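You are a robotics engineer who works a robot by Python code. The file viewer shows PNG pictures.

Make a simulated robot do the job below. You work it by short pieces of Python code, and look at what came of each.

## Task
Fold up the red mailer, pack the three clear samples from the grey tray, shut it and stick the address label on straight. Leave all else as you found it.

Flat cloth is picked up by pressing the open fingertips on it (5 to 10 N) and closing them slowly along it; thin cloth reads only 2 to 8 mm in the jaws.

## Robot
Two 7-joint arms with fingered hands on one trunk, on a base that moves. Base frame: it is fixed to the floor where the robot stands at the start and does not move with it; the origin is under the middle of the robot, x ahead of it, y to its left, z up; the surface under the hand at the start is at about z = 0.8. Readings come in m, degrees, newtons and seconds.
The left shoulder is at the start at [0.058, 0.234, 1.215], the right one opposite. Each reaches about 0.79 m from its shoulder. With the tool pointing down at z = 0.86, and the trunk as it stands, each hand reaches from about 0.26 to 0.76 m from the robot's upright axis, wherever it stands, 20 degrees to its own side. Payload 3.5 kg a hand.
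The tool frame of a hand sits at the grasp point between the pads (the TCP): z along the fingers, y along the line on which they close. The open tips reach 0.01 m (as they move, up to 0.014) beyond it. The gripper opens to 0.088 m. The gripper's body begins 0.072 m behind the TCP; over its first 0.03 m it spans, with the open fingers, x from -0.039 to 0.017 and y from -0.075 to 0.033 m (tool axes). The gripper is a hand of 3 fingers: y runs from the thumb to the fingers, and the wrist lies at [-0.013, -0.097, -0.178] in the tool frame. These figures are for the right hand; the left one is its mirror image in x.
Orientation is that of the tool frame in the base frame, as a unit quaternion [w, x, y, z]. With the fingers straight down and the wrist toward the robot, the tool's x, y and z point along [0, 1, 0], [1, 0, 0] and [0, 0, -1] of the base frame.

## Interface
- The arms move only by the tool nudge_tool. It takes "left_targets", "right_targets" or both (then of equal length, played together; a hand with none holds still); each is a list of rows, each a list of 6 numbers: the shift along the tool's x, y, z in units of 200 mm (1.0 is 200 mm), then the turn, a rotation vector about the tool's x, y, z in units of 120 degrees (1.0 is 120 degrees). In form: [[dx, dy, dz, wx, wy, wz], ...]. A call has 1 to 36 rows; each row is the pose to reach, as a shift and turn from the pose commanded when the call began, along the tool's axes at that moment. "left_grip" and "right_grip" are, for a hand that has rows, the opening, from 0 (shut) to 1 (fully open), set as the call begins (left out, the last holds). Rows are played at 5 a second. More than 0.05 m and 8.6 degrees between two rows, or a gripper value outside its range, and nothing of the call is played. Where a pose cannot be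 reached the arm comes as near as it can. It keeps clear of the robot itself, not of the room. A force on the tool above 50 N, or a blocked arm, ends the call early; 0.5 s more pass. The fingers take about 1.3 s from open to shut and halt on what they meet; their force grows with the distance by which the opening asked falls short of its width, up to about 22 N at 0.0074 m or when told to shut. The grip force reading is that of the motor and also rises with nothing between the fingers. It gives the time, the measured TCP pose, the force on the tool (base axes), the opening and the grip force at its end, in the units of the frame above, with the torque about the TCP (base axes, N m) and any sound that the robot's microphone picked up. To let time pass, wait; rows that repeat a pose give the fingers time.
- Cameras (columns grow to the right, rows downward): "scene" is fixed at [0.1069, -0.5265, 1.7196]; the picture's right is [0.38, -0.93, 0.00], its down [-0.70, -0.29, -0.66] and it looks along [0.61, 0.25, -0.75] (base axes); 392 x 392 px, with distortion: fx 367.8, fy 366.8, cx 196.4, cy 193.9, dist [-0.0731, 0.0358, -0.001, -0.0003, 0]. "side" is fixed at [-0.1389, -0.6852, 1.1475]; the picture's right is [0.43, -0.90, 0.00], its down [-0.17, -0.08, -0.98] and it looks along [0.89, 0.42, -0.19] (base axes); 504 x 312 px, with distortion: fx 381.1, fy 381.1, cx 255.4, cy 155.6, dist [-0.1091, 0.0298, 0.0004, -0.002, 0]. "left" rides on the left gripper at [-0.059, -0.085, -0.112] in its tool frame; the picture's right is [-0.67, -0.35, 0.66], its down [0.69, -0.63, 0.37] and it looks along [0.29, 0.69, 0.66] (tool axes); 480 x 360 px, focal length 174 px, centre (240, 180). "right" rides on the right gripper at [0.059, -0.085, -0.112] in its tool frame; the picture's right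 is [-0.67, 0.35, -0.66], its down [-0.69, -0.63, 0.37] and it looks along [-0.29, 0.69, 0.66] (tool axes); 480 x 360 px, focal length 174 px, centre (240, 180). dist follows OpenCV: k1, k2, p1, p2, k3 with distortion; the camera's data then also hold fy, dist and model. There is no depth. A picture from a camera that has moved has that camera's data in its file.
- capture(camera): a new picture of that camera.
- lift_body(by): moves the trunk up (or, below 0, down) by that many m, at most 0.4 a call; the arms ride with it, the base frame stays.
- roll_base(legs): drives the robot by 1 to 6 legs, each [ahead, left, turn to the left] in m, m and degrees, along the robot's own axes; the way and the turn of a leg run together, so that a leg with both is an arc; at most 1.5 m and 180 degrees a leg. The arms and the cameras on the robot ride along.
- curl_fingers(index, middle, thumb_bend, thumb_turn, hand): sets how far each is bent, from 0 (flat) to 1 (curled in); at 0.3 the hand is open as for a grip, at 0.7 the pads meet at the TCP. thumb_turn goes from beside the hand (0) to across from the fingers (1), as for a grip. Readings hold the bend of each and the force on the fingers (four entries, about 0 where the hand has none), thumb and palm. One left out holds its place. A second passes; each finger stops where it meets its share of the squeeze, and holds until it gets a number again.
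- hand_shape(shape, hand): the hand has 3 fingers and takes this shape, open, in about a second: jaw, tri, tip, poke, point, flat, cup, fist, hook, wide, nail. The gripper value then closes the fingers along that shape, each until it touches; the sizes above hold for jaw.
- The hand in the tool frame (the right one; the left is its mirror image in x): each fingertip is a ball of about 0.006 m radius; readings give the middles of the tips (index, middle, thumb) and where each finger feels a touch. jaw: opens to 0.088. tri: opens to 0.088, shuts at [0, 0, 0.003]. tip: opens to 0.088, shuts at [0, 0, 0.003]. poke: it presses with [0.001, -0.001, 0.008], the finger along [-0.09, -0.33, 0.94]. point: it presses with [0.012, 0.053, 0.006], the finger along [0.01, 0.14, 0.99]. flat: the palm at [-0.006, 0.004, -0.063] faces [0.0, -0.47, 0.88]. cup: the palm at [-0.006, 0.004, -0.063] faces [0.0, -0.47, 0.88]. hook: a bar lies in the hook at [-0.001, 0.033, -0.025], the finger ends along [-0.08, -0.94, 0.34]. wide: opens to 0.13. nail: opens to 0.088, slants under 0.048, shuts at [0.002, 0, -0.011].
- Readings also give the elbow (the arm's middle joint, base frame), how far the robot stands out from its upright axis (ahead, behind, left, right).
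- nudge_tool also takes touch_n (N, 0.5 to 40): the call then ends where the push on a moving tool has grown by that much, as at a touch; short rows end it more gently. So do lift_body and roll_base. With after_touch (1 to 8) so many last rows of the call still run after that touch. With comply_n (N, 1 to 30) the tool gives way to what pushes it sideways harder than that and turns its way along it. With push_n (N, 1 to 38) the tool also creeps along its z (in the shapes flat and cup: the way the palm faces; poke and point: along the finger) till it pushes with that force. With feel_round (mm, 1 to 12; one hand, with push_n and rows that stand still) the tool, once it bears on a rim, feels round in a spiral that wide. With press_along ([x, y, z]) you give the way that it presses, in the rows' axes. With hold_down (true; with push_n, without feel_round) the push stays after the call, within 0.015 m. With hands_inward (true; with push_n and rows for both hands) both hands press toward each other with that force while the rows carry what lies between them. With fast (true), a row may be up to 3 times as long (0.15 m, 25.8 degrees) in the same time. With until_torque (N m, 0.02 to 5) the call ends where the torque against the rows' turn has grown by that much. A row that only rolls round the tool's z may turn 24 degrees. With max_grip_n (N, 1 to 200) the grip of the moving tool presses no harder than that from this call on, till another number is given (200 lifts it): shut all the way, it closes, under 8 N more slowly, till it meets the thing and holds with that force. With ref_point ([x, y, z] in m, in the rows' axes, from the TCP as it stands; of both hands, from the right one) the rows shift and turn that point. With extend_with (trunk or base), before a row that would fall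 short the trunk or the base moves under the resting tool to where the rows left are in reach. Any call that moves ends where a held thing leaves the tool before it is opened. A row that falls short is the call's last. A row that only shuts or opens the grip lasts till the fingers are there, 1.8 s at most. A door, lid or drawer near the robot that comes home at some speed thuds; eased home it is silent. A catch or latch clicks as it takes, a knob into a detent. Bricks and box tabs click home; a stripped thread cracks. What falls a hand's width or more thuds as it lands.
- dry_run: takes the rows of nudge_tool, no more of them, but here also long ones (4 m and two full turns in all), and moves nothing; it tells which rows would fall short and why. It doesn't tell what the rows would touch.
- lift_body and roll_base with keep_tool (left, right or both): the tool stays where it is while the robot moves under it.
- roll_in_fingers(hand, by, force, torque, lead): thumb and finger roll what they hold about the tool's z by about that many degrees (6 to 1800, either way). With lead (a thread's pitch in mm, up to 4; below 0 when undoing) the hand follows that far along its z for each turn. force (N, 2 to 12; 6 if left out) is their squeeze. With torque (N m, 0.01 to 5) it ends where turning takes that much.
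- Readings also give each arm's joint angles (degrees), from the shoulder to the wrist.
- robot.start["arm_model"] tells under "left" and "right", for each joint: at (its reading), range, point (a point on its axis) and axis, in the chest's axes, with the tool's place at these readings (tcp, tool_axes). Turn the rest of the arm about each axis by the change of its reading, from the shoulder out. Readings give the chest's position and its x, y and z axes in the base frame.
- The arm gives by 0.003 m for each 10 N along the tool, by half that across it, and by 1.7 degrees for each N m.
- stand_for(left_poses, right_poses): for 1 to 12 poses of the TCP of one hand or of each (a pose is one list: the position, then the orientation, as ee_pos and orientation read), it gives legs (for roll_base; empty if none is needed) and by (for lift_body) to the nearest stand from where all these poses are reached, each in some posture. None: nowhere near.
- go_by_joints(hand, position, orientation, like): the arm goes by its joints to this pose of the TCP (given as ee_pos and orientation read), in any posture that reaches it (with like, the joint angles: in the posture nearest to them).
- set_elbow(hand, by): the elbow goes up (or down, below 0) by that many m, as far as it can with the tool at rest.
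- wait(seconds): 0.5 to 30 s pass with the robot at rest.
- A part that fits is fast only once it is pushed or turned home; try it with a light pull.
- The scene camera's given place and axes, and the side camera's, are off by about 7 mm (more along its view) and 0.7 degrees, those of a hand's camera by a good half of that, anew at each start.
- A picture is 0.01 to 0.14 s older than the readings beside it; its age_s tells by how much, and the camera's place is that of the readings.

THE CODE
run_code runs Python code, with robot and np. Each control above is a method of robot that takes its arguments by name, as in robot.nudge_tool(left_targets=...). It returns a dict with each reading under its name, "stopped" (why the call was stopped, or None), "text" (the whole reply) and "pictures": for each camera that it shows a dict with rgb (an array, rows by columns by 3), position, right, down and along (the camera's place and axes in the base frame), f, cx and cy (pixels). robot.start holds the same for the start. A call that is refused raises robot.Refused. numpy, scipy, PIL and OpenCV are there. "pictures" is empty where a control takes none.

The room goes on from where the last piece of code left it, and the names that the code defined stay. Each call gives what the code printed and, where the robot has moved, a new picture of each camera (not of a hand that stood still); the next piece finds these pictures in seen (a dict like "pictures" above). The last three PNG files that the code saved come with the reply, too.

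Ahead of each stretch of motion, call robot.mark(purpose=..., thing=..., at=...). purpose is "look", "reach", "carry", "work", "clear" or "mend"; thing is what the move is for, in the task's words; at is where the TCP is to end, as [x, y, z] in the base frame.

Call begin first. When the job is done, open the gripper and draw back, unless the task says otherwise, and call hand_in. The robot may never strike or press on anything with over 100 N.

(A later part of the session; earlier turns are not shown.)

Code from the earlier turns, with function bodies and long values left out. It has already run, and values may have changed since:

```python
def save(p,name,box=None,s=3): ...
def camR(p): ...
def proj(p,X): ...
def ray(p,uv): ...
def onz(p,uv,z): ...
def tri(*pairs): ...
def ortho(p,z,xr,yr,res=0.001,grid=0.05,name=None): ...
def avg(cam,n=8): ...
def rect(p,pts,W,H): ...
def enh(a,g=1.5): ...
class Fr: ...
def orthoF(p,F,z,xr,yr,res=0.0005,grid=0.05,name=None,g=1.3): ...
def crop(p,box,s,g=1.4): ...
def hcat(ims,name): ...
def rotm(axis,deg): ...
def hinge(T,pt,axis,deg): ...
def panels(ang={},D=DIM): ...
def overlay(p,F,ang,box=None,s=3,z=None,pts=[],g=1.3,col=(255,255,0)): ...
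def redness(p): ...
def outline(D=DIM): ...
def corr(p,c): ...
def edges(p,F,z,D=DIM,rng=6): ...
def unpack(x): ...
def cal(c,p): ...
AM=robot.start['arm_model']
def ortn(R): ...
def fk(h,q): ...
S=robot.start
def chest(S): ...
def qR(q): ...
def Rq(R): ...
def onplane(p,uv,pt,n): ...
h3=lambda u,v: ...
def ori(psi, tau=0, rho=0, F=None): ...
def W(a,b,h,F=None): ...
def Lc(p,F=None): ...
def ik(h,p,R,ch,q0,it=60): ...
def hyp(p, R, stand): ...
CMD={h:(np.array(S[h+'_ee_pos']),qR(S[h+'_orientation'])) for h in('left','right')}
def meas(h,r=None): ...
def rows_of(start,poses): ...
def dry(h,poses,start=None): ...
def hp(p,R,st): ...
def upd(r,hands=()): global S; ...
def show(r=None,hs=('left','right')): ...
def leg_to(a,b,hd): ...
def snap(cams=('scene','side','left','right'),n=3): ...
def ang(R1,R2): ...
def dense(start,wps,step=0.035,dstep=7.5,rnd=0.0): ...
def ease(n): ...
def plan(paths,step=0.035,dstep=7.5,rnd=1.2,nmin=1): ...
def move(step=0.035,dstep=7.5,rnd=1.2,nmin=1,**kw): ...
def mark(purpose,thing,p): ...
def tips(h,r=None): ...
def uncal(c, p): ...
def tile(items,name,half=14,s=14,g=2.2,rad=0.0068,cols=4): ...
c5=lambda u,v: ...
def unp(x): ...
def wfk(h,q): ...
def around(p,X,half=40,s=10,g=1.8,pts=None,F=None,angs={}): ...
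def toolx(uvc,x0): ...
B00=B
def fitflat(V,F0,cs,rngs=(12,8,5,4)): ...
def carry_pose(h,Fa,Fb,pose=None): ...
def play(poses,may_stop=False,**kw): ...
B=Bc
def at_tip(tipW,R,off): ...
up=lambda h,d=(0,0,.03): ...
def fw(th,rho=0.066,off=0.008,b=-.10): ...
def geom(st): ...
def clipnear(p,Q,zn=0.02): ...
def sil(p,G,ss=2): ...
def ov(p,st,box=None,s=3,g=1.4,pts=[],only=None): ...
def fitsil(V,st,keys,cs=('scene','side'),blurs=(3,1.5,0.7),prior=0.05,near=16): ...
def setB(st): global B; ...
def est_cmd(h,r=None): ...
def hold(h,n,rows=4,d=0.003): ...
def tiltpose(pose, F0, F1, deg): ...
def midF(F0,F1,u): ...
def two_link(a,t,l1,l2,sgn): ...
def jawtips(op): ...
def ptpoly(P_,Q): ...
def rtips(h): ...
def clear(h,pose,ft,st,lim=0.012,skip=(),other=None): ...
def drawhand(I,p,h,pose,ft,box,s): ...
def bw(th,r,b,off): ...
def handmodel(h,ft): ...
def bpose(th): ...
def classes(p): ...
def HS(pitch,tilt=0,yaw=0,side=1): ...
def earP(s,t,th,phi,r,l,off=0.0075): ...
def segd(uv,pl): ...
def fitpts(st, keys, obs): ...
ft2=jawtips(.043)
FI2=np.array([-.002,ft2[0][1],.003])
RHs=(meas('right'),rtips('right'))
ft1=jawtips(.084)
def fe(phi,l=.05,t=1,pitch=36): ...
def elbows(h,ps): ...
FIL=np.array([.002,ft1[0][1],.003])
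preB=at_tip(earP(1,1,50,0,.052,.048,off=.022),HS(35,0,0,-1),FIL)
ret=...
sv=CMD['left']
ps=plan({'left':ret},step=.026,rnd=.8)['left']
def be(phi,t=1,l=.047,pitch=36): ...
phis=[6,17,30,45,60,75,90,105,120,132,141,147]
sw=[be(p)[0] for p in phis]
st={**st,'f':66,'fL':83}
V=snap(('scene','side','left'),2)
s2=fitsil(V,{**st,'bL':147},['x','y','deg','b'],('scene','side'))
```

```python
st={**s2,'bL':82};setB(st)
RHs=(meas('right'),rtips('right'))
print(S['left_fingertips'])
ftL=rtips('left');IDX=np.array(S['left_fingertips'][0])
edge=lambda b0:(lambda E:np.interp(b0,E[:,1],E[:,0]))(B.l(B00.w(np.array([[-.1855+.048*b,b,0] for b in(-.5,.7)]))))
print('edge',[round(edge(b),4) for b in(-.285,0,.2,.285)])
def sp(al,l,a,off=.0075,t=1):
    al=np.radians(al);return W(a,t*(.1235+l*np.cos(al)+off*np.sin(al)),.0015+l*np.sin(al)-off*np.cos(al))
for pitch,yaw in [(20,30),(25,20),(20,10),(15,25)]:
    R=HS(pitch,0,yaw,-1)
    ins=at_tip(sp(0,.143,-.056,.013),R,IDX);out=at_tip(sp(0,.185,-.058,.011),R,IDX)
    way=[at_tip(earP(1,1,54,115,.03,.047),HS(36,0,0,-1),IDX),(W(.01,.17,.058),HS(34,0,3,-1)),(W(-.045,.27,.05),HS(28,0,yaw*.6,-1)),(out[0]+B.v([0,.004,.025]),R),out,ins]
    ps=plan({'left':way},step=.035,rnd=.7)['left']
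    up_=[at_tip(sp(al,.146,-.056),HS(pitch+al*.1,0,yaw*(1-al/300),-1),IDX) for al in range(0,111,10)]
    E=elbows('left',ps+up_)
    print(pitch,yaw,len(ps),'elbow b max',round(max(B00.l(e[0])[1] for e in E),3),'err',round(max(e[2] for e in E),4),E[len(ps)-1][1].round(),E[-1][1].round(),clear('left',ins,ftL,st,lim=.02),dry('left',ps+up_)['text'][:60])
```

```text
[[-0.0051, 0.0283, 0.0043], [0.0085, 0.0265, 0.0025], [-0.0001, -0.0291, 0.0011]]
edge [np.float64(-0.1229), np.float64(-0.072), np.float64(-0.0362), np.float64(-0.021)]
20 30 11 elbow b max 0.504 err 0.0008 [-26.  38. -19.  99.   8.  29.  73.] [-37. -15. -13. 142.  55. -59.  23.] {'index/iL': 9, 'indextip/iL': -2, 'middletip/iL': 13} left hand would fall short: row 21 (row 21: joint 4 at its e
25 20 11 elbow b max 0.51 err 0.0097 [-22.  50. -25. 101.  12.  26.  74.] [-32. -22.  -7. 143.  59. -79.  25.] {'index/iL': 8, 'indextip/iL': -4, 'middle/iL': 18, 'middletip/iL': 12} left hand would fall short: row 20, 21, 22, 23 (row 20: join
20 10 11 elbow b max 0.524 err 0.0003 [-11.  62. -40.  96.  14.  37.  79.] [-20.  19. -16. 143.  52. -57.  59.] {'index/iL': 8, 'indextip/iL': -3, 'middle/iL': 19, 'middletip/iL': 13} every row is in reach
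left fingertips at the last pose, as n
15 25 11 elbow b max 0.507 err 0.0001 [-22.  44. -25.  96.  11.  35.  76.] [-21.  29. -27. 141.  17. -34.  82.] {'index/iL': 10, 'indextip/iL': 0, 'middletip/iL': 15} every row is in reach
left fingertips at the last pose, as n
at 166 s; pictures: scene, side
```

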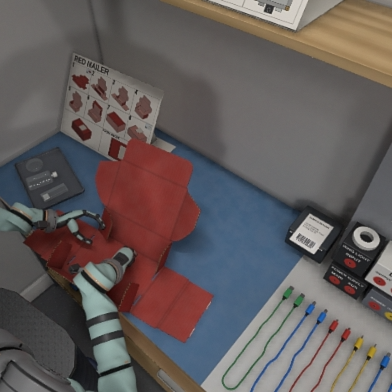

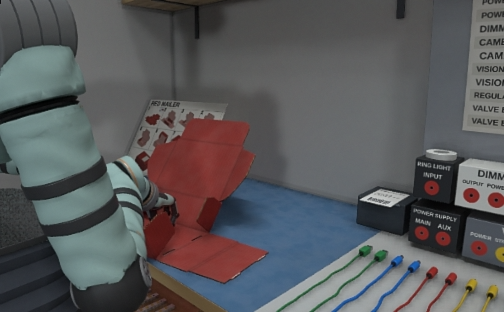

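```python
R=HS(17,0,14,-1)
ins=at_tip(sp(0,.142,-.055,.0145),R,IDX);out=at_tip(sp(0,.186,-.058,.012),R,IDX)
way=[at_tip(earP(1,1,54,115,.03,.047),HS(36,0,0,-1),IDX),(W(.01,.17,.058),HS(34,0,3,-1)),(W(-.045,.27,.05),HS(25,0,9,-1)),(out[0]+B.v([0,.004,.025]),R),out,ins]
ps=plan({'left':way},step=.028,rnd=.6)['left']
for P in ps: print(Lc(P[0]),clear('left',P,ftL,st,lim=.015))
up_=[at_tip(sp(al,.146,-.055+.02*np.clip((al-30)/80,0,1)),HS(17,0,14-al*.2,-1),IDX) for al in range(0,111,10)]
print(dry('left',ps+up_)['text'][:200],elbows('left',ps+up_)[-1][1].round())
mark('reach','corner of the left side wall of the red mailer',ins[0]);play({'left':ps});show()
V=snap(('scene','side','left'),2)
s2=fitsil(V,st,['x','y','deg','b','f'],('scene','side'));print(Lc(tips('left')))
hcat([ov(V['scene'],s2,(0,160,180,340),5,pts=tips('left')),ov(V['left'],s2,None,2,pts=tips('left'))],'a.png')
```

```text
[0.0384 0.1022 0.0475] {'thumb/fL': 14, 'palm/bL': 11, 'index/bL': -7, 'indextip/bL': -7, 'middle/bL': 1, 'middletip/bL': -8}
[0.0273 0.1257 0.0525] {'thumb/fL': 12, 'thumbtip/fL': 9, 'index/bL': 9, 'indextip/bL': -7, 'middletip/bL': -6}
[0.0177 0.1502 0.0556] {'thumbtip/fL': 13, 'indextip/bL': 8}
[0.0072 0.1744 0.0572] {}
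[-0.0053  0.1977  0.0558] {}
[-0.018   0.221   0.0539] {}
[-0.0308  0.2442  0.0521] {}
[-0.0439  0.2664  0.0485] {}
[-0.0585  0.2838  0.0366] {}
[-0.0738  0.2994  0.0214] {}
[-0.0849  0.3097  0.0033] {}
[-0.086   0.3009 -0.0143] {'indextip/iL': 13}
[-0.0843  0.2763 -0.018 ] {'indextip/iL': 2}
[-0.0835  0.2644 -0.0187] {'index/iL': 8, 'indextip/iL': -2}
every row is in reach
left fingertips at the last pose, as now bent (base frame): [[0.47, -0.031, 0.943], [0.47, -0.026, 0.93], [0.416, -0.012, 0.941]] [ 12.  66. -47. 129.  31.  -4.  99.]
t 169.5 stopped None
  >> right_still pressing with: 16
  >> right_touch: [-, [-0.012, 0.0004, 0.0053], -]
  >> left joints allow a turn about the tool's z of: [310.0, -160.0]
  left [-0.0824  0.2642 -0.0165] cmd [-0.0835  0.2644 -0.0187] F [ 0.6 -0.  -0.4] op 0.0443 ff [0.3, 0.0, 0.1, 0.1, 0.1, 0.1] q [-15, 57, -35, 96, 13, 38, 80]
  right [ 0.0249 -0.0291  0.0097] cmd [ 0.0239 -0.0301  0.0086] F [ 1.4 -2.3 15.8] op 0.0054 ff [0.0, 13.3, 0.0, 0.0, 0.0, 0.1] q [14, 12, -44, 110, 6, -82, 80]
cost 10.8 {'x': 0.4922, 'y': -0.1147, 'deg': -8.3, 'b': 51.2, 'f': 66.1} room [-0.1125  0.0456]
[[-0.0539  0.2653 -0.011 ]
 [-0.0537  0.271  -0.0245]
 [-0.1104  0.2563 -0.0186]]
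at 170 s; pictures: scene, left, side, a.png
```

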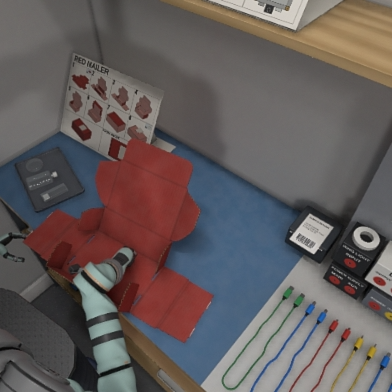

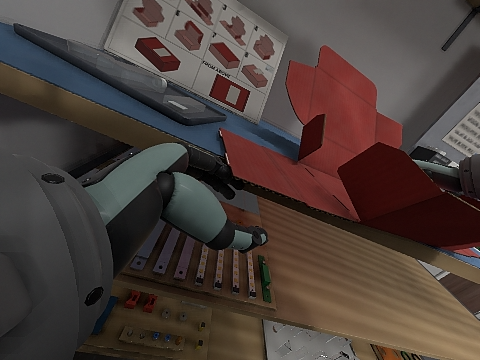

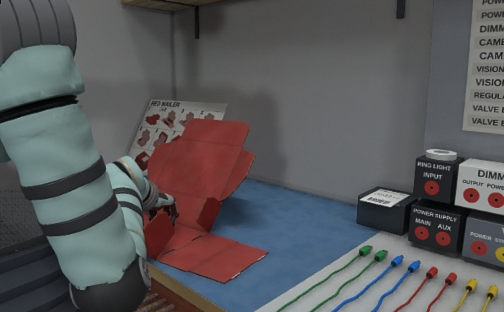

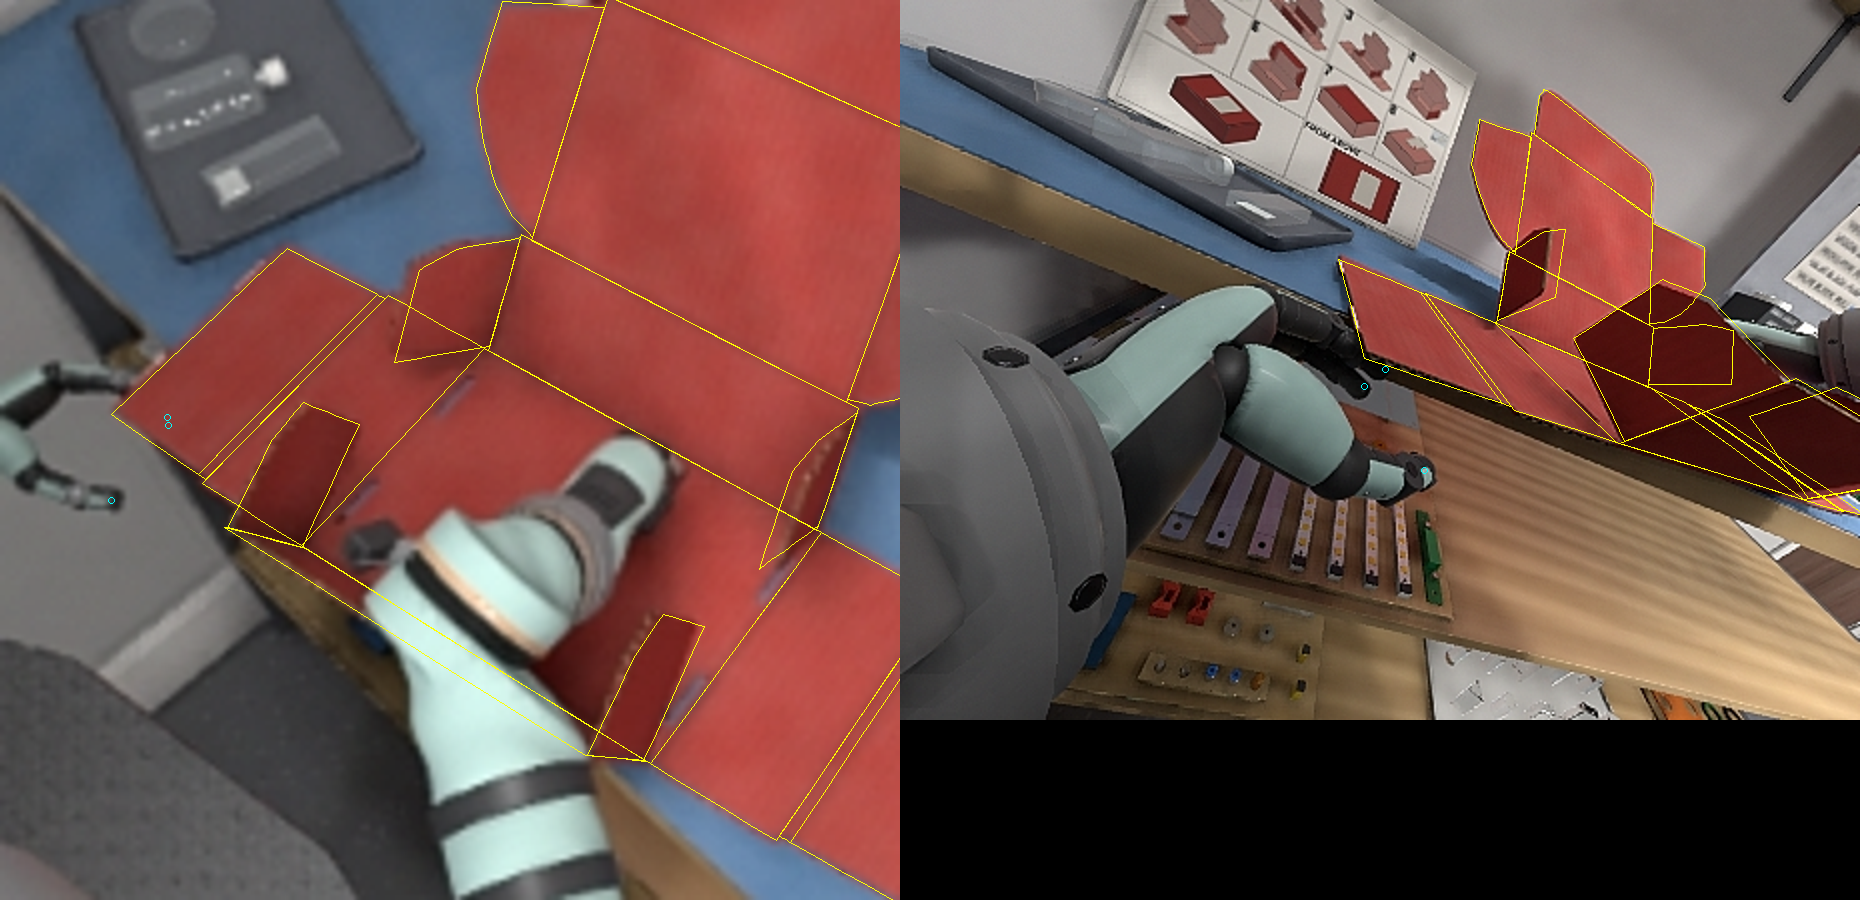

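```python
VS3=V
st={**s2,'bL':73};setB(st)
print(clear('right',meas('right'),rtips('right'),{**st,'sL':112},lim=.04,skip=('floor','table')))
als=[2,7,15,25,36,48,60,72,84,95,104,110]
up_=[at_tip(sp(al,.144,-.055+.015*np.clip((al-30)/80,0,1)),HS(17,0,14-al*.2,-1),IDX) for al in als]
for al,P in list(zip(als,up_))[::3]+[(110,up_[-1])]: print(al,Lc(P[0]),clear('left',P,ftL,{**st,'sL':al},lim=.02,other=RHs))
mark('work','raise the left side wall of the red mailer',up_[-1][0]);play({'left':up_});show()
V=snap(('scene','side','left','right'),2)
s2=fitsil(V,{**st,'sL':105,'iL':5,'fL':125,'bL':115},['x','y','deg','b','f','sL','iL'],('scene','side'));print(Lc(tips('left')))
hcat([ov(V['scene'],s2,(0,120,220,340),4,pts=tips('left')),ov(V['left'],s2,None,2,pts=tips('left'))],'a.png')
hcat([ov(V['side'],s2,(80,100,300,312),4,pts=tips('left')),ov(V['right'],s2,None,2,pts=tips('left'))],'b.png')
```

```text
{'wrist/f': 36, 'collar/f': 29, 'cam/f': 28, 'collar/fR': 21, 'palm/fR': 38, 'index/b': 37, 'indextip/b': 37, 'middle/b': 35, 'middletip/b': 35, 'cam/iL': 39}
2 [-0.0835  0.2668 -0.0066] {'index/iL': 11, 'indextip/iL': -5, 'middle/iL': 19, 'middletip/iL': 10}
25 [-0.0836  0.2585  0.0506] {'index/iL': 14, 'indextip/iL': 0, 'middletip/iL': 14}
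60 [-0.0778  0.2067  0.1185] {'indextip/iL': 0, 'middletip/iL': 11}
95 [-0.0706  0.1264  0.1427] {'indextip/iL': 0, 'middletip/iL': 5}
110 [-0.0674  0.0906  0.1369] {'indextip/iL': 0, 'middletip/iL': 1}
t 172.4 stopped None
  >> left_touch: [-, [0.013, 0.0253, 0.0098], -]
  >> right_still pressing with: 16
  >> right_touch: [-, [-0.012, 0.0005, 0.0051], -]
  >> left joints allow a turn about the tool's z of: [360.0, -140.0]
  left [-0.0668  0.0902  0.1371] cmd [-0.0674  0.0906  0.1369] F [-0.1  2.   0.1] op 0.0437 ff [0.1, 1.9, 0.0, 0.0, 0.1, 0.1] q [11, 66, -46, 131, 31, -5, 98]
  right [ 0.0248 -0.0302  0.0097] cmd [ 0.0238 -0.0313  0.0086] F [ 2.5 -2.9 15.2] op 0.0054 ff [0.0, 13.5, 0.0, 0.0, 0.0, 0.0] q [14, 12, -44, 110, 6, -82, 80]
cost 11.0 {'x': 0.492, 'y': -0.1162, 'deg': -8.3, 'b': 51.6, 'f': 65.9, 'sL': 105.5, 'iL': 12.0} room [-0.1123  0.0442]
[[-0.0394  0.0822  0.1396]
 [-0.0404  0.0864  0.1261]
 [-0.0958  0.0927  0.1382]]
at 172 s; pictures: scene, left, side, a.png, b.png
```

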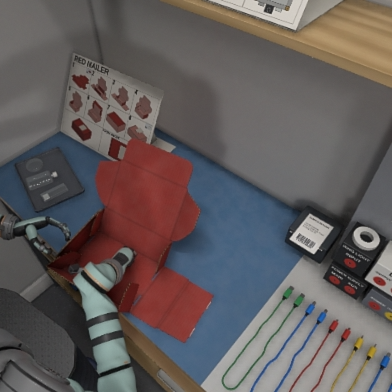

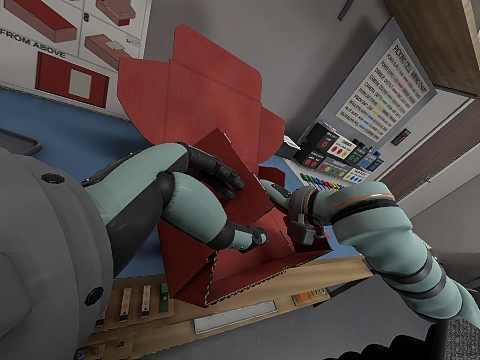

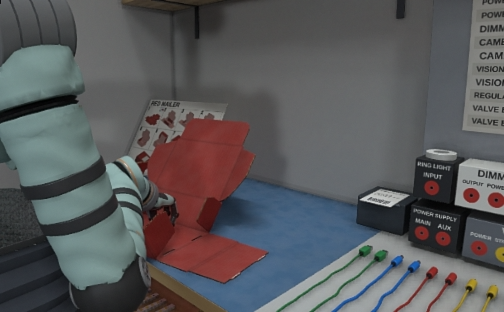

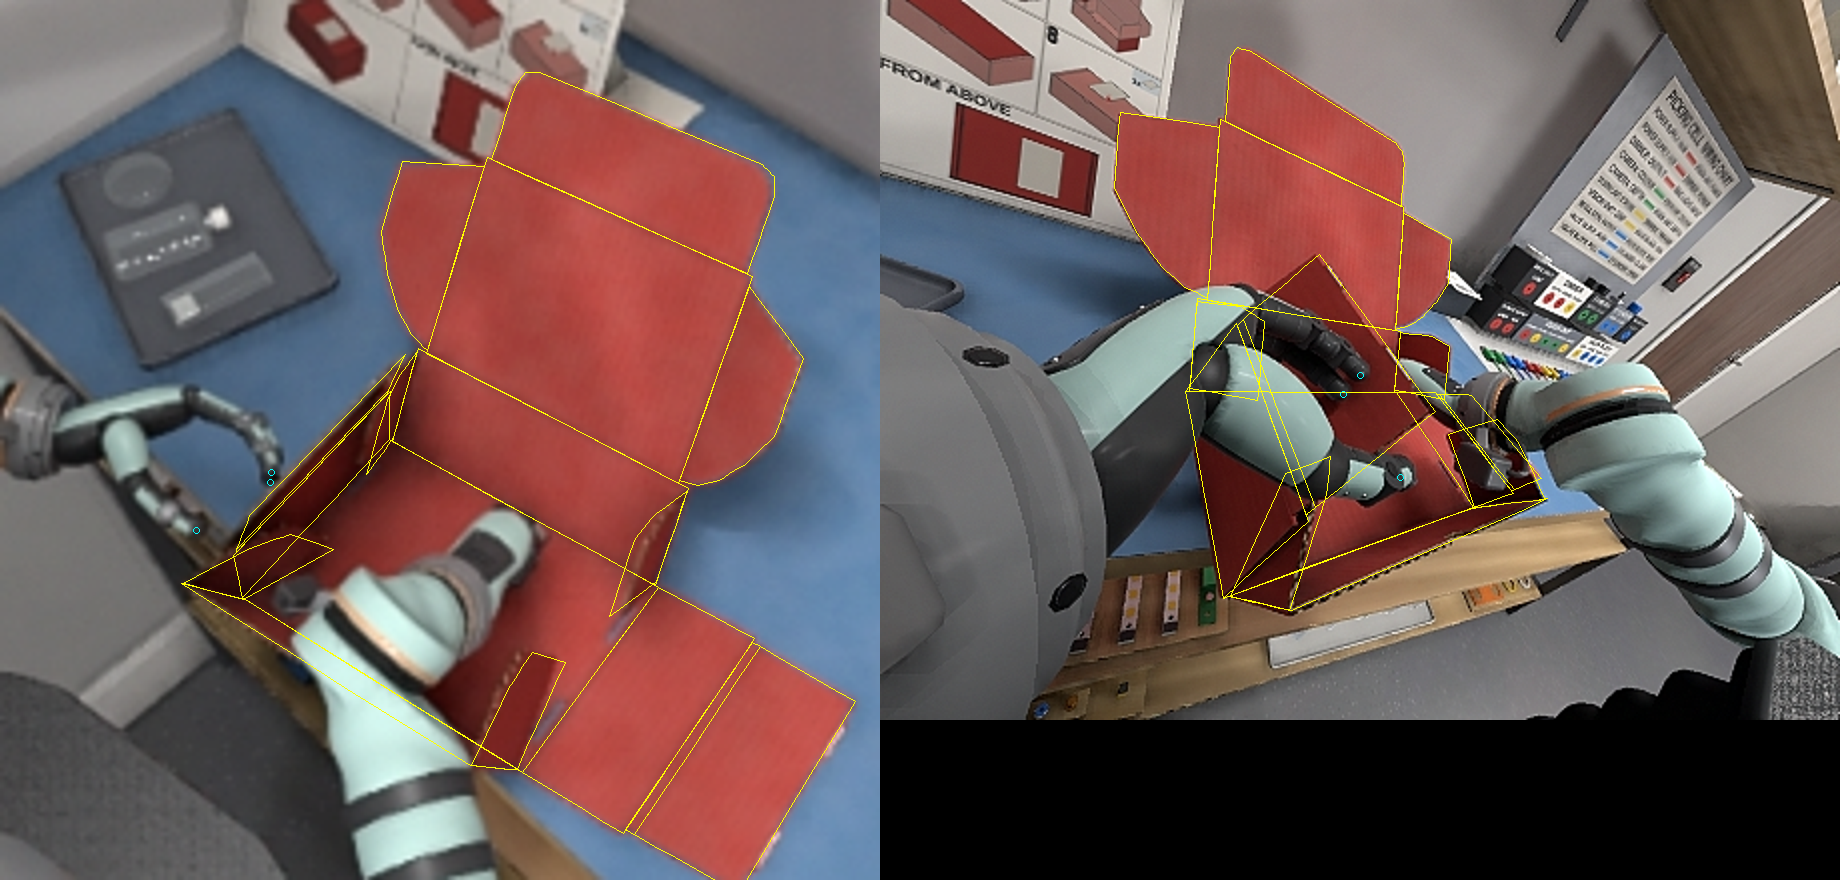

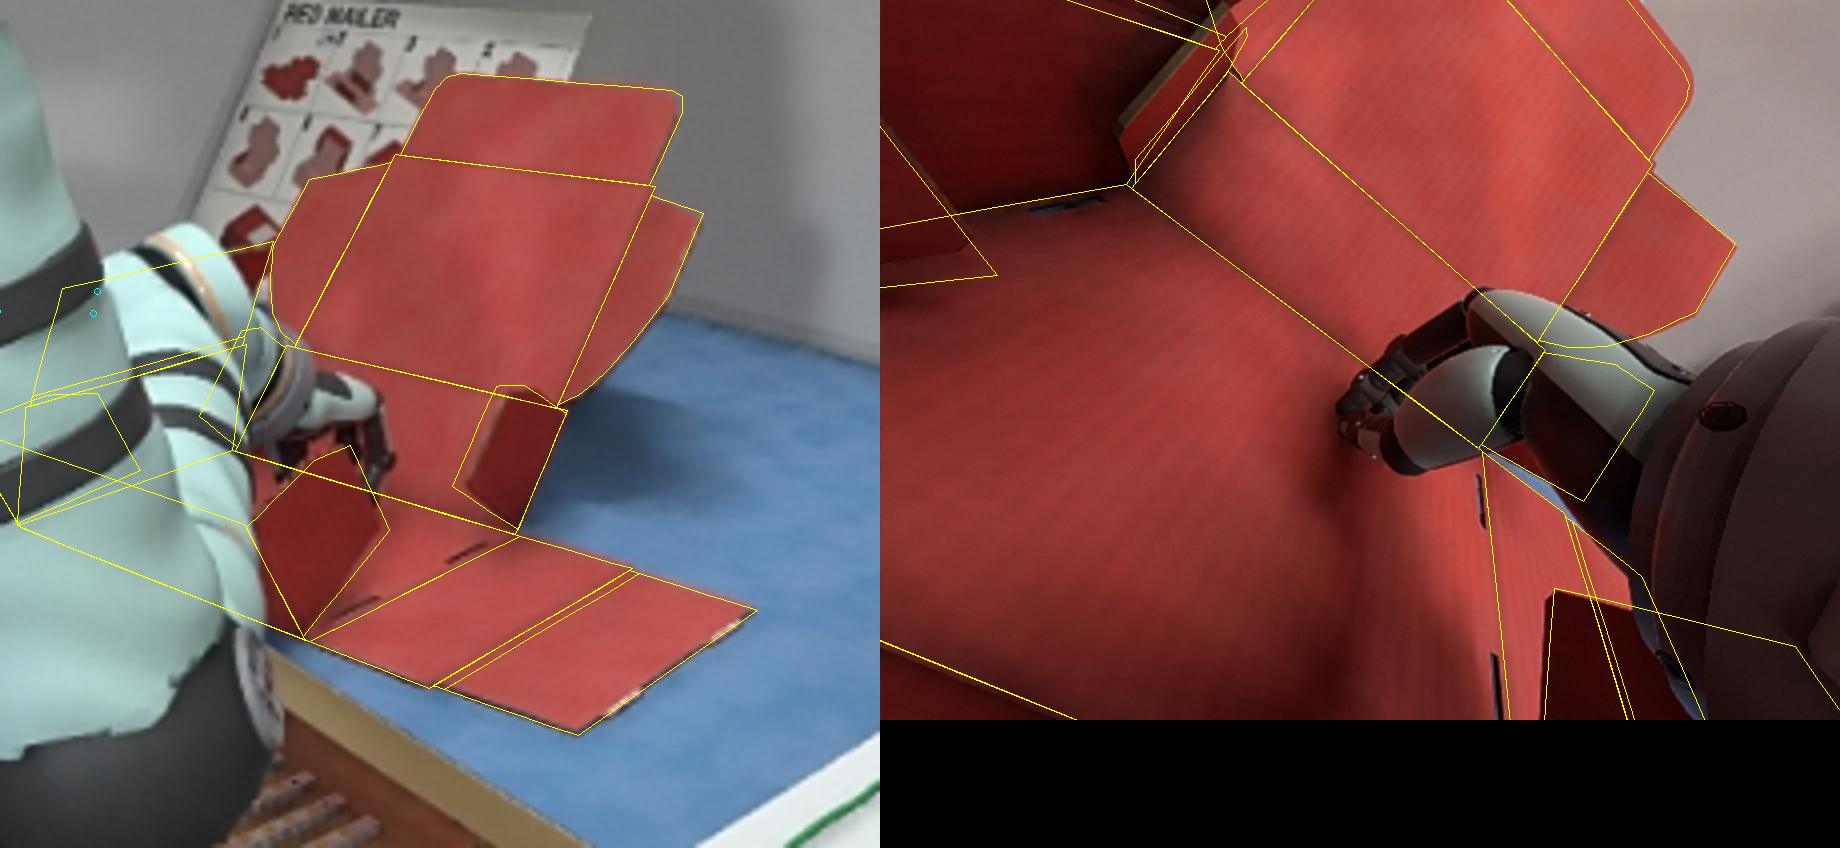

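```python
st=s2;setB(st)
V=snap(('scene','side'),5)
ims=[]
for bR,fR in [(76,93)]:
    s2={**st,'bR':bR,'fR':fR}
    ims+=[crop(V['scene'],(110,230,190,320),9,1.8),ov(V['scene'],s2,(110,230,190,320),9,1.8,only=['bR','fR'])]
hcat(ims,'a.png')
hcat([crop(V['side'],(130,185,230,265),9,1.8),ov(V['side'],s2,(130,185,230,265),9,1.8,only=['bR','fR'])],'b.png')
```

```text
at 172 s; pictures: a.png, b.png
```

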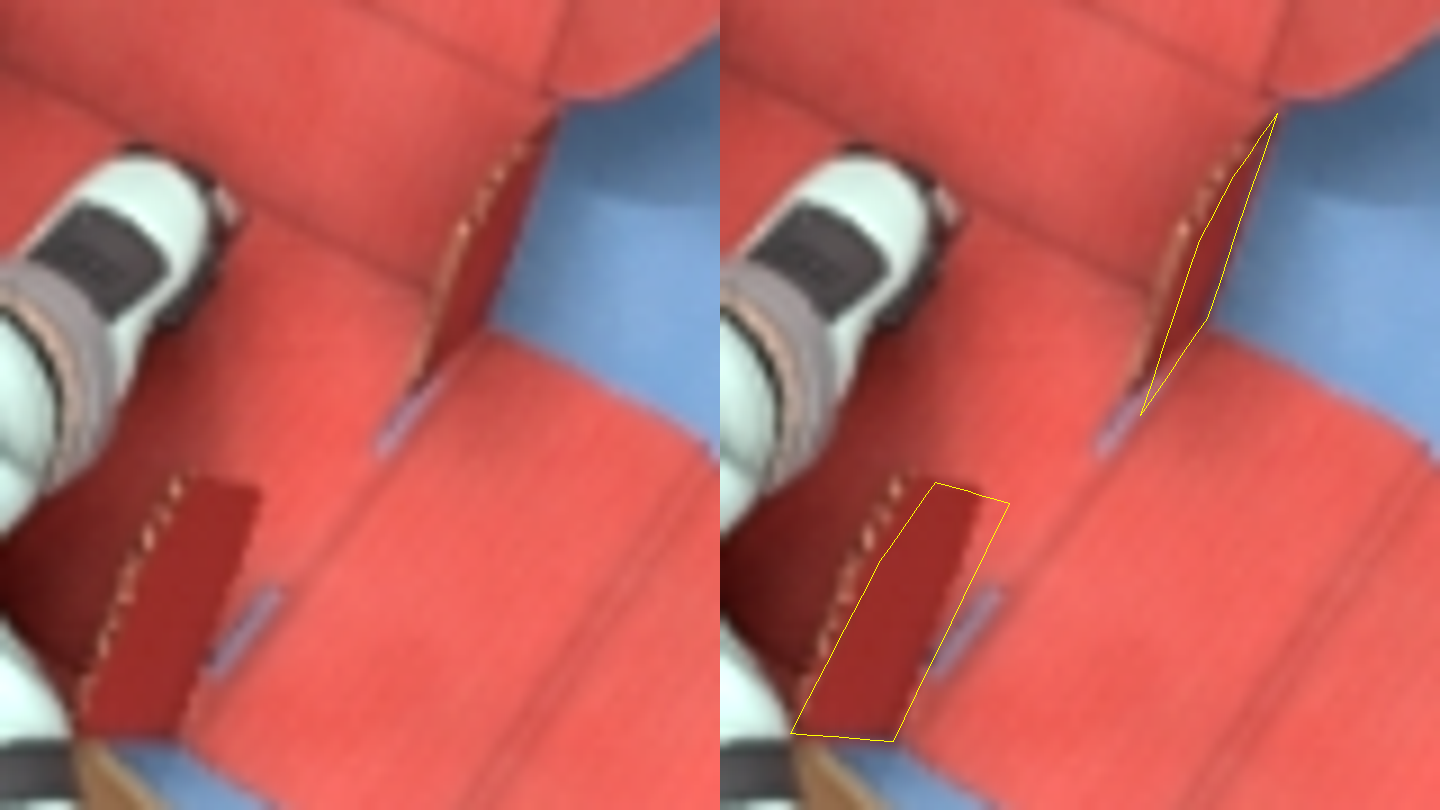

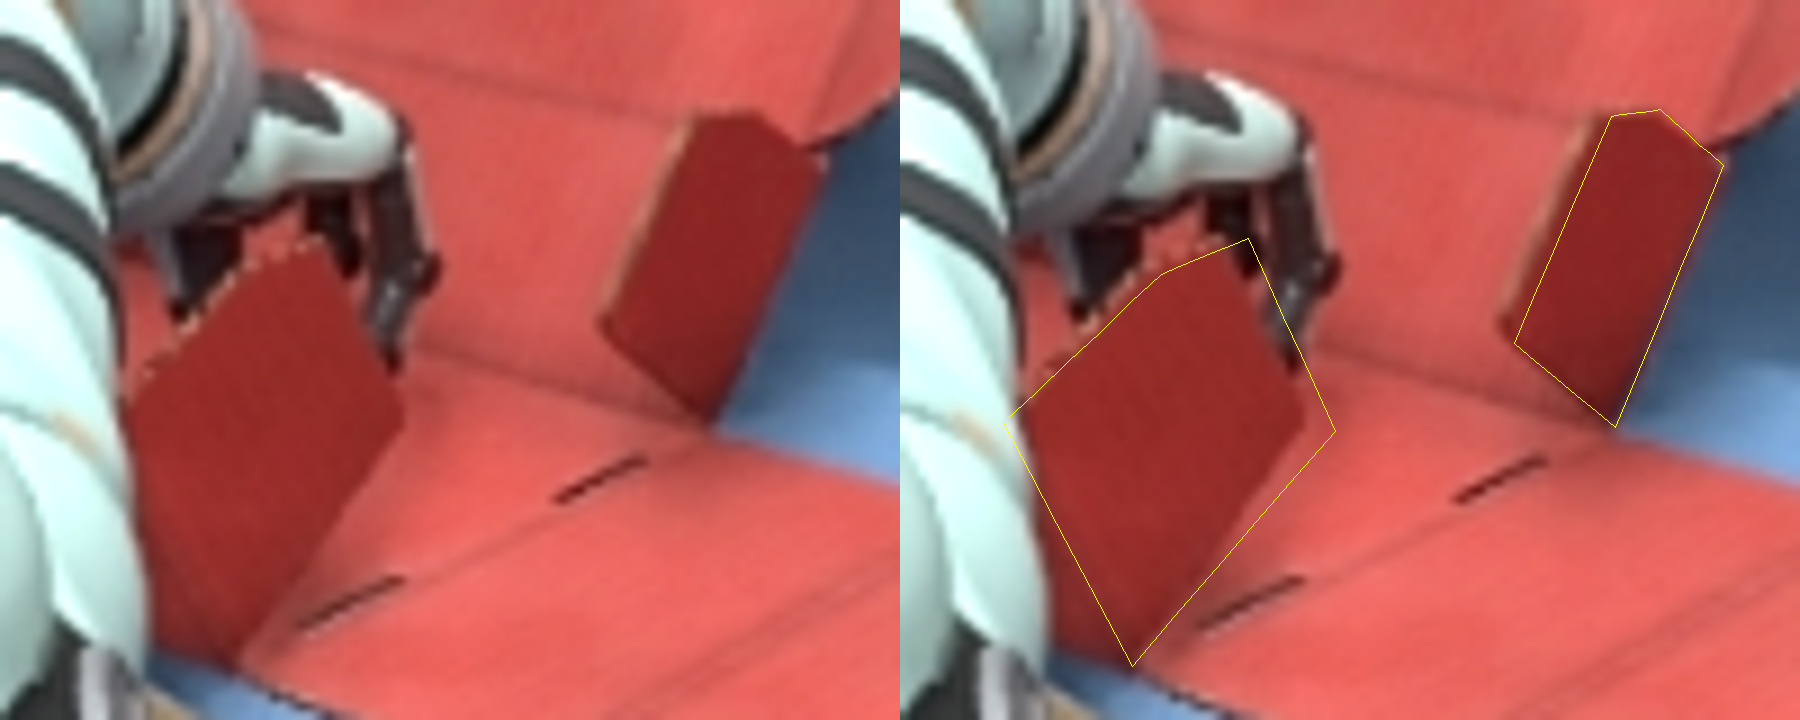

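```python
st={**st,'bR':81,'fR':99}
def ftj(op,h='right'):
    y=op/2+.006;return np.array([[.005,y,.004],[-.009,y,.003],[0,-y,.002]])
def rollP(al,beta,l,a,off=.0075,t=1):
    # point beside the inner wall's outer face; al: side wall angle, beta: total fold at the bridge
    u=lambda d:np.array([np.cos(np.radians(d)),np.sin(np.radians(d))])
    p=np.array([.1235,.0015])+.079*u(al)+.0065*u(al+beta/2)+l*u(al+beta)+off*u(al+beta-90)
    return W(a,t*p[0],p[1])
ftL=ftj(.06);FM=np.array([.002,.036,.0035])
def Lroll(al,beta,psi,tau,rho=0,l=.058,a=-.01,off=.0075): return at_tip(rollP(al,beta,l,a,off),ori(psi,tau,rho),FM)
for nm,sch in {'A':[(52,5,-90,60,0),(70,8,-90,55,0),(90,12,-90,48,0),(90,45,-90,32,0),(90,90,-90,8,0),(90,112,-90,0,0)],
               'B':[(52,5,-50,45,-40),(70,8,-58,45,-28),(90,12,-68,42,-15),(90,45,-80,30,-6),(90,90,-90,8,0),(90,112,-90,0,0)]}.items():
    Ps=[Lroll(*s) for s in sch]
    ps=plan({'left':[at_tip(sp(80,.144,-.04,.009),HS(20,0,0,-1),IDX)]+Ps},step=.04,dstep=8)['left']
    E=elbows('left',ps);print(nm,len(ps),'elbow',round(max(B00.l(e[0])[1] for e in E),3),round(min(e[0][2] for e in E),3),round(max(e[2] for e in E),4),E[len(ps)//2][1].round(),E[-1][1].round())
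    print(dry('left',ps[:36])['text'][:200])
    for s,P in zip(sch,Ps): print('  ',s,Lc(P[0]),clear('left',P,ftL,{**st,'sL':s[0],'iL':s[1],'f':87,'b':87,'fL':90,'bL':90},lim=.015))
print(AM['left']['range'])
```

```text
A 23 elbow 0.527 1.042 0.0001 [ 18.  62. -43.  84. -30.  81.  44.] [ 78.  60. -97. 113. -91.  32. 141.]
every row is in reach
left fingertips at the last pose, as now bent (base frame): [[0.487, -0.045, 0.871], [0.501, -0.046, 0.871], [0.5, 0.011, 0.872]]
   (52, 5, -90, 60, 0) [-0.012   0.2348  0.0842] {'indextip/iL': 0, 'middletip/iL': 0}
   (70, 8, -90, 55, 0) [-0.012   0.1952  0.1097] {'indextip/iL': 0, 'middletip/iL': 0}
   (90, 12, -90, 48, 0) [-0.012   0.1448  0.1208] {'indextip/iL': 0, 'middletip/iL': 0}
   (90, 45, -90, 32, 0) [-0.012   0.1177  0.1167] {'indextip/iL': 0, 'middletip/iL': 0}
   (90, 90, -90, 8, 0) [-0.012   0.097   0.0911] {'thumbtip/fL': 11, 'thumbtip/sL': 2, 'thumbtip/rL': 2, 'thumbtip/iL': 6, 'indextip/iL': 0, 'middletip/iL': 0}
   (90, 112, -90, 0, 0) [-0.012   0.0975  0.0729] {'thumbtip/fL': 5, 'thumb/sL': 13, 'thumbtip/sL': 2, 'thumb/rL': 13, 'thumbtip/rL': 4, 'thumbtip/iL': 10, 'indextip/iL': 0, 'middletip/iL': 0}
B 19 elbow 0.527 1.068 0.0001 [ 11.  73. -42. 116.  -8.  28.  69.] [  98.   54. -123.  113.  -54.   11.  124.]
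every row is in reach
left fingertips at the last pose, as now bent (base frame): [[0.487, -0.045, 0.871], [0.501, -0.046, 0.871], [0.5, 0.011, 0.872]]
   (52, 5, -50, 45, -40) [-0.0404  0.2247  0.0973] {'indextip/iL': -6, 'middletip/iL': 6}
   (70, 8, -58, 45, -28) [-0.0354  0.1887  0.1178] {'indextip/iL': -4, 'middletip/iL': 4}
   (90, 12, -68, 42, -15) [-0.0278  0.1423  0.125 ] {'indextip/iL': -3, 'middletip/iL': 3}
   (90, 45, -80, 30, -6) [-0.0192  0.1171  0.1181] {'indextip/iL': -1, 'middletip/iL': 1}
   (90, 90, -90, 8, 0) [-0.012   0.097   0.0911] {'thumbtip/fL': 11, 'thumbtip/sL': 2, 'thumbtip/rL': 2, 'thumbtip/iL': 6, 'indextip/iL': 0, 'middletip/iL': 0}
   (90, 112, -90, 0, 0) [-0.012   0.0975  0.0729] {'thumbtip/fL': 5, 'thumb/sL': 13, 'thumbtip/sL': 2, 'thumb/rL': 13, 'thumbtip/rL': 4, 'thumbtip/iL': 10, 'indextip/iL': 0, 'middletip/iL': 0}
[[-66.0, 170.0], [-23.0, 147.0], [-147.0, 147.0], [2.0, 144.0], [-164.0, 164.0], [-164.0, 164.0], [-172.0, 172.0]]
at 172 s; pictures: scene, side
```

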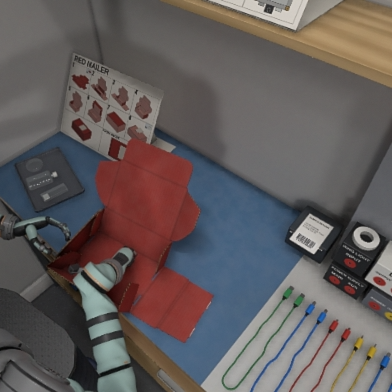

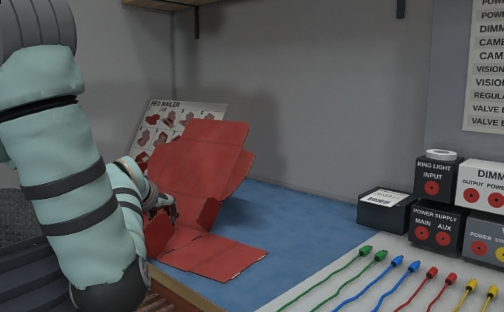

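```python
Pw=Lroll(50,5,-72,56,-16,off=.012,a=-.015)
way=[at_tip(sp(88,.144,-.04,.008),HS(18,0,-6,-1),IDX),at_tip(sp(66,.144,-.035,.010),ori(-25,25,-58),IDX),Pw]
ps=plan({'left':way},step=.03,dstep=8.3)['left']
for P in ps:
    tp=Lc(P[0]+P[1]@FM);al=max(55,np.degrees(np.arctan2(tp[2],tp[1]-.1235))+3)
    print(Lc(P[0]),round(al),clear('left',P,ftL,{**st,'sL':al,'iL':0,'fL':90,'bL':85},lim=.012))
mark('work','ease the left side wall of the red mailer back and take it for the roll',Pw[0]);play({'left':ps},left_grip=.68);show()
V=snap(('scene','side','left','right'),2)
s2=fitsil(V,{**st,'sL':56,'iL':5,'fL':85,'bL':78},['x','y','deg','b','f','sL','iL'],('scene','side'));print(Lc(tips('left')),S['left_fingertips'])
hcat([ov(V['scene'],s2,(0,120,220,340),4,pts=tips('left')),ov(V['left'],s2,None,2,pts=tips('left'))],'a.png')
```

```text
[-0.0675  0.1093  0.1387] 102 {'indextip/iL': -2, 'middletip/iL': 0}
[-0.067   0.1366  0.1388] 90 {'indextip/iL': -3, 'middletip/iL': 2}
[-0.0656  0.1617  0.1346] 79 {'indextip/iL': -4, 'middletip/iL': 4}
[-0.063   0.1831  0.1266] 70 {'indextip/iL': -5, 'middletip/iL': 6}
[-0.0596  0.1982  0.1189] 64 {'indextip/iL': -5, 'middletip/iL': 6}
[-0.0555  0.2073  0.1126] 61 {'indextip/iL': -5, 'middletip/iL': 7}
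[-0.0511  0.2134  0.1069] 60 {'indextip/iL': -5, 'middletip/iL': 6}
[-0.0466  0.2194  0.1012] 58 {'indextip/iL': -4, 'middletip/iL': 6}
[-0.0422  0.2255  0.0955] 56 {'indextip/iL': -4, 'middletip/iL': 6}
[-0.0377  0.2315  0.0898] 55 {'indextip/iL': -1, 'middletip/iL': 8}
[-0.0333  0.2376  0.0841] 55 {'indextip/iL': 6}
[-0.0313  0.2403  0.0815] 55 {'indextip/iL': 8}
t 175.3 stopped None
  >> right_still pressing with: 16
  >> right_touch: [-, [-0.012, -0.0009, 0.0047], -]
  >> left joints allow a turn about the tool's z of: [360.0, -220.0]
  left [-0.0297  0.2416  0.0818] cmd [-0.0313  0.2403  0.0815] F [ 0.5 -0.4  0.4] op 0.0598 ff [0.0, 0.0, 0.1, 0.1, 0.0, 0.0] q [6, 65, -36, 93, -23, 66, 49]
  right [ 0.0247 -0.0288  0.0097] cmd [ 0.0237 -0.0299  0.0086] F [ 2.2 -1.6 15.4] op 0.0054 ff [0.0, 13.5, 0.1, 0.0, 0.0, 0.1] q [14, 12, -44, 110, 6, -82, 80]
cost 9.5 {'x': 0.4927, 'y': -0.1158, 'deg': -8.4, 'b': 51.7, 'f': 63.3, 'sL': 49.3, 'iL': -0.6} room [-0.1117  0.0447]
[[-0.0193  0.2201  0.1095]
 [-0.0063  0.2252  0.1064]
 [-0.0446  0.2567  0.0518]] [[-0.0048, 0.036, 0.0043], [0.0095, 0.0364, 0.0031], [-0.0005, -0.0367, 0.0018]]
at 175 s; pictures: scene, left, side, a.png
```

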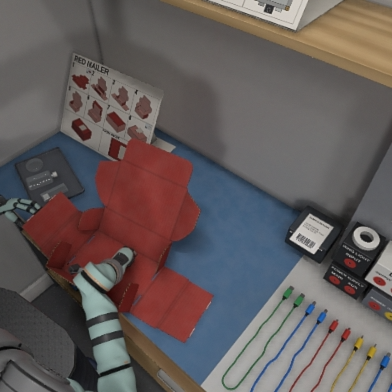

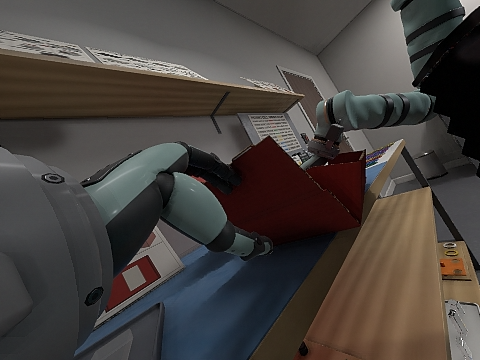

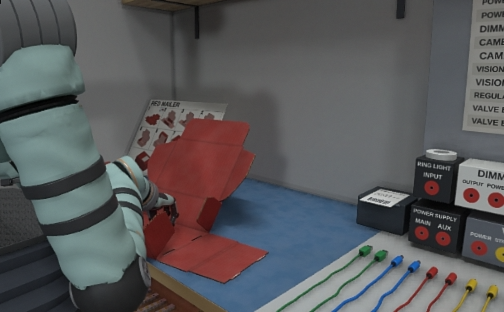

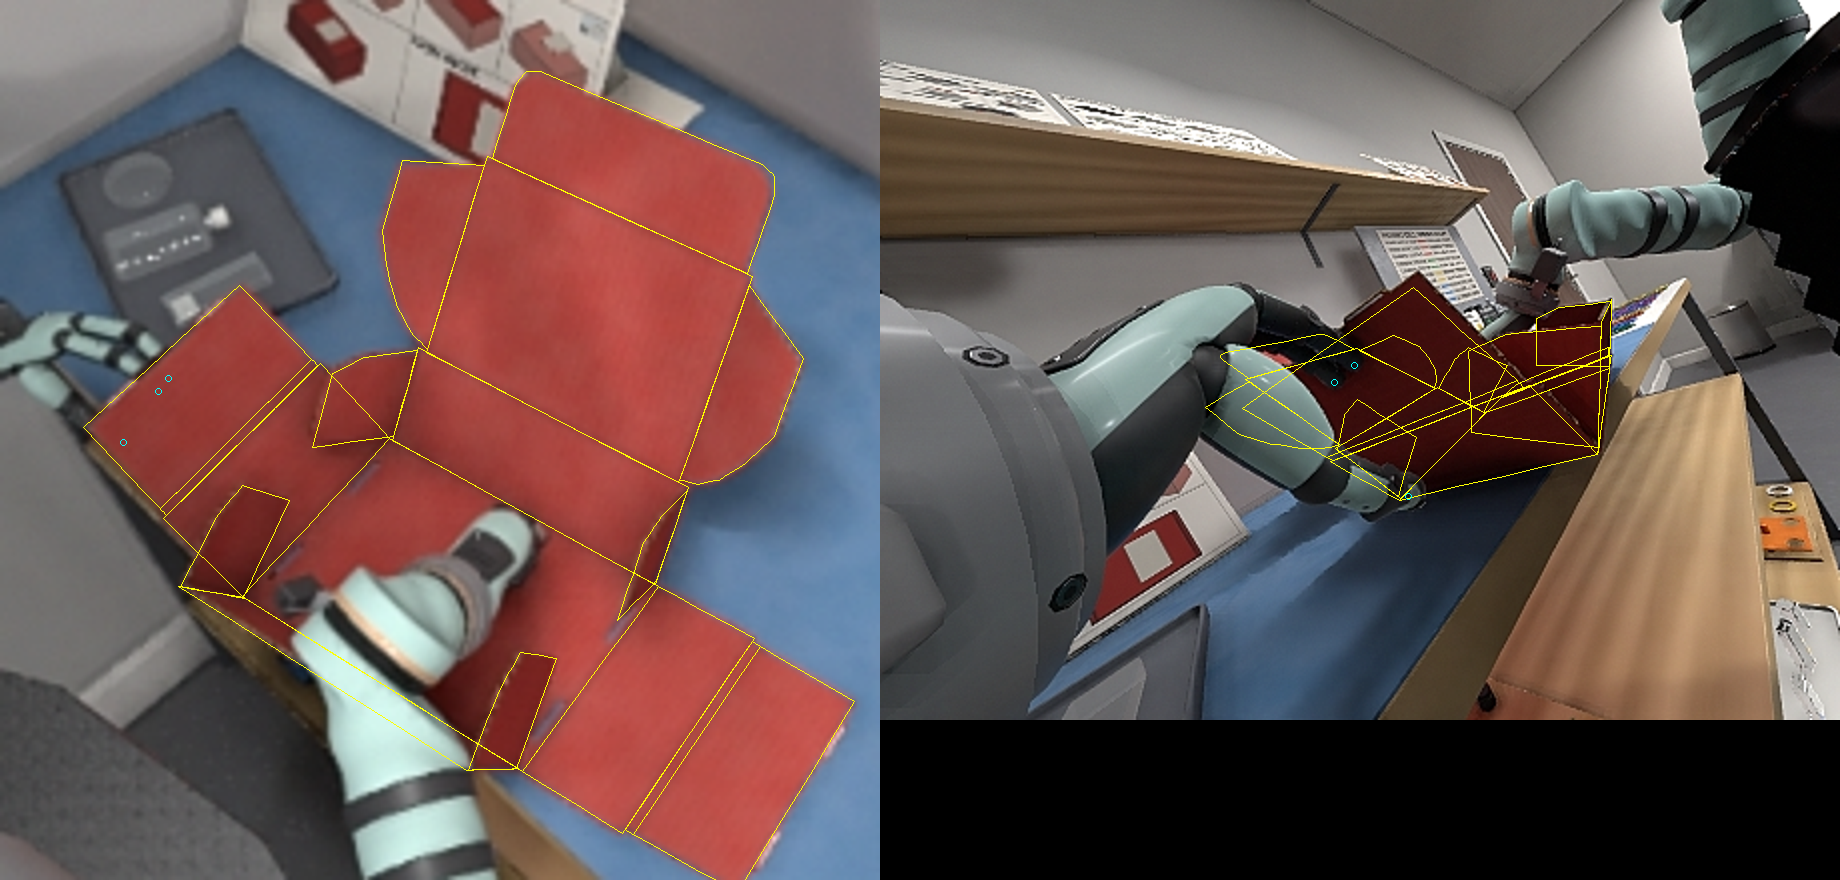

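```python
st={**s2,'f':65,'sL':50,'iL':0,'fL':84,'bL':75};setB(st)
PF=np.array([-.0097,.049,-.015]);PT=np.array([0,-.047,-.014])
def optA(th,lift=0,tilt=3,l=.047): 
    return at_tip(earP(1,-1,th,82,.0795,l,0)+np.array([0,0,lift]),HS(12,tilt,9),PF)
CMD['right']=est_cmd('right')
preP=optA(52,.012,0)
way=[(W(.022,-.035,.05),ori(0,11,14)),(W(.025,-.06,.115),ori(0,10,40)),(preP[0]+B.v([-.003,.004,.018]),HS(22,0,9)),preP]
ps=plan({'right':way},step=.035,dstep=8,rnd=1.)['right']
ft1=jawtips(.084)
for P in ps: print(Lc(P[0]),clear('right',P,ft1,st,lim=.015,skip=('floor','table')))
ths=[52,58,64,70,76,82,86]
pa=[optA(t,0,np.interp(t,[52,70,86],[0,1,6])) for t in ths]
for t,P in zip(ths,pa): print(t,Lc(P[0]),'thumb',Lc(P[0]+P[1]@PT),clear('right',P,ft1,{**st,'b':t},lim=.015))
print(Lc(earP(-1,-1,65,99,.080,.048,0)),Lc(earP(-1,-1,87,95,.080,.048,0)))
print(dry('right',ps+pa)['text'][:100]);E=elbows('right',ps+pa);print(Lc(E[-1][0]),E[-1][1].round())
```

```text
[ 0.0233 -0.0313  0.0245] {}
[ 0.0227 -0.037   0.0509] {}
[ 0.023  -0.0436  0.0722] {}
[ 0.0239 -0.0507  0.0907] {}
[ 0.0254 -0.0583  0.1067] {}
[ 0.0284 -0.0673  0.1164] {}
[ 0.0329 -0.0774  0.1206] {}
[ 0.0376 -0.0877  0.124 ] {}
[ 0.0416 -0.0961  0.123 ] {}
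[ 0.0447 -0.1017  0.1156] {}
[ 0.0457 -0.103   0.1096] {'middletip/bR': 9}
52 [ 0.0457 -0.103   0.0976] thumb [-0.0029 -0.1094  0.099 ] {'indextip/bR': 13, 'middle/bR': 13, 'middletip/bR': 0}
58 [ 0.0361 -0.103   0.0987] thumb [-0.0125 -0.1094  0.1003] {'indextip/bR': 14, 'middle/bR': 13, 'middletip/bR': 0}
64 [ 0.0265 -0.103   0.0987] thumb [-0.0221 -0.1094  0.1006] {'thumb/fR': 10, 'thumbtip/fR': 9, 'indextip/bR': 14, 'middle/bR': 13, 'middletip/bR': -1}
70 [ 0.017  -0.103   0.0977] thumb [-0.0316 -0.1094  0.0999] {'thumb/fR': 6, 'thumbtip/fR': 3, 'indextip/bR': 14, 'middle/bR': 13, 'middletip/bR': -1}
76 [ 0.0078 -0.103   0.097 ] thumb [-0.0407 -0.1094  0.1008] {'thumb/fR': 6, 'thumbtip/fR': 3, 'indextip/bR': 14, 'middle/bR': 13, 'middletip/bR': -1}
82 [-0.001  -0.103   0.0953] thumb [-0.0494 -0.1094  0.1007] {'thumb/fR': 6, 'thumbtip/fR': 3, 'indextip/bR': 14, 'middle/bR': 13, 'middletip/bR': -1}
86 [-0.0067 -0.103   0.0937] thumb [-0.0549 -0.1094  0.1001] {'thumb/fR': 5, 'thumbtip/fR': 3, 'indextip/bR': 14, 'middle/bR': 13, 'middletip/bR': -1}
[-0.0703 -0.113   0.094 ] [-0.0359 -0.1163  0.0839]
every row is in reach
right fingertips at the last pose, as now bent (base frame): [[0.477, -0.217, 
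[-0.3704 -0.4139  0.1523] [ -2.  39. -27. 116.  71. -18.  53.]
at 175 s; pictures: scene, side
```

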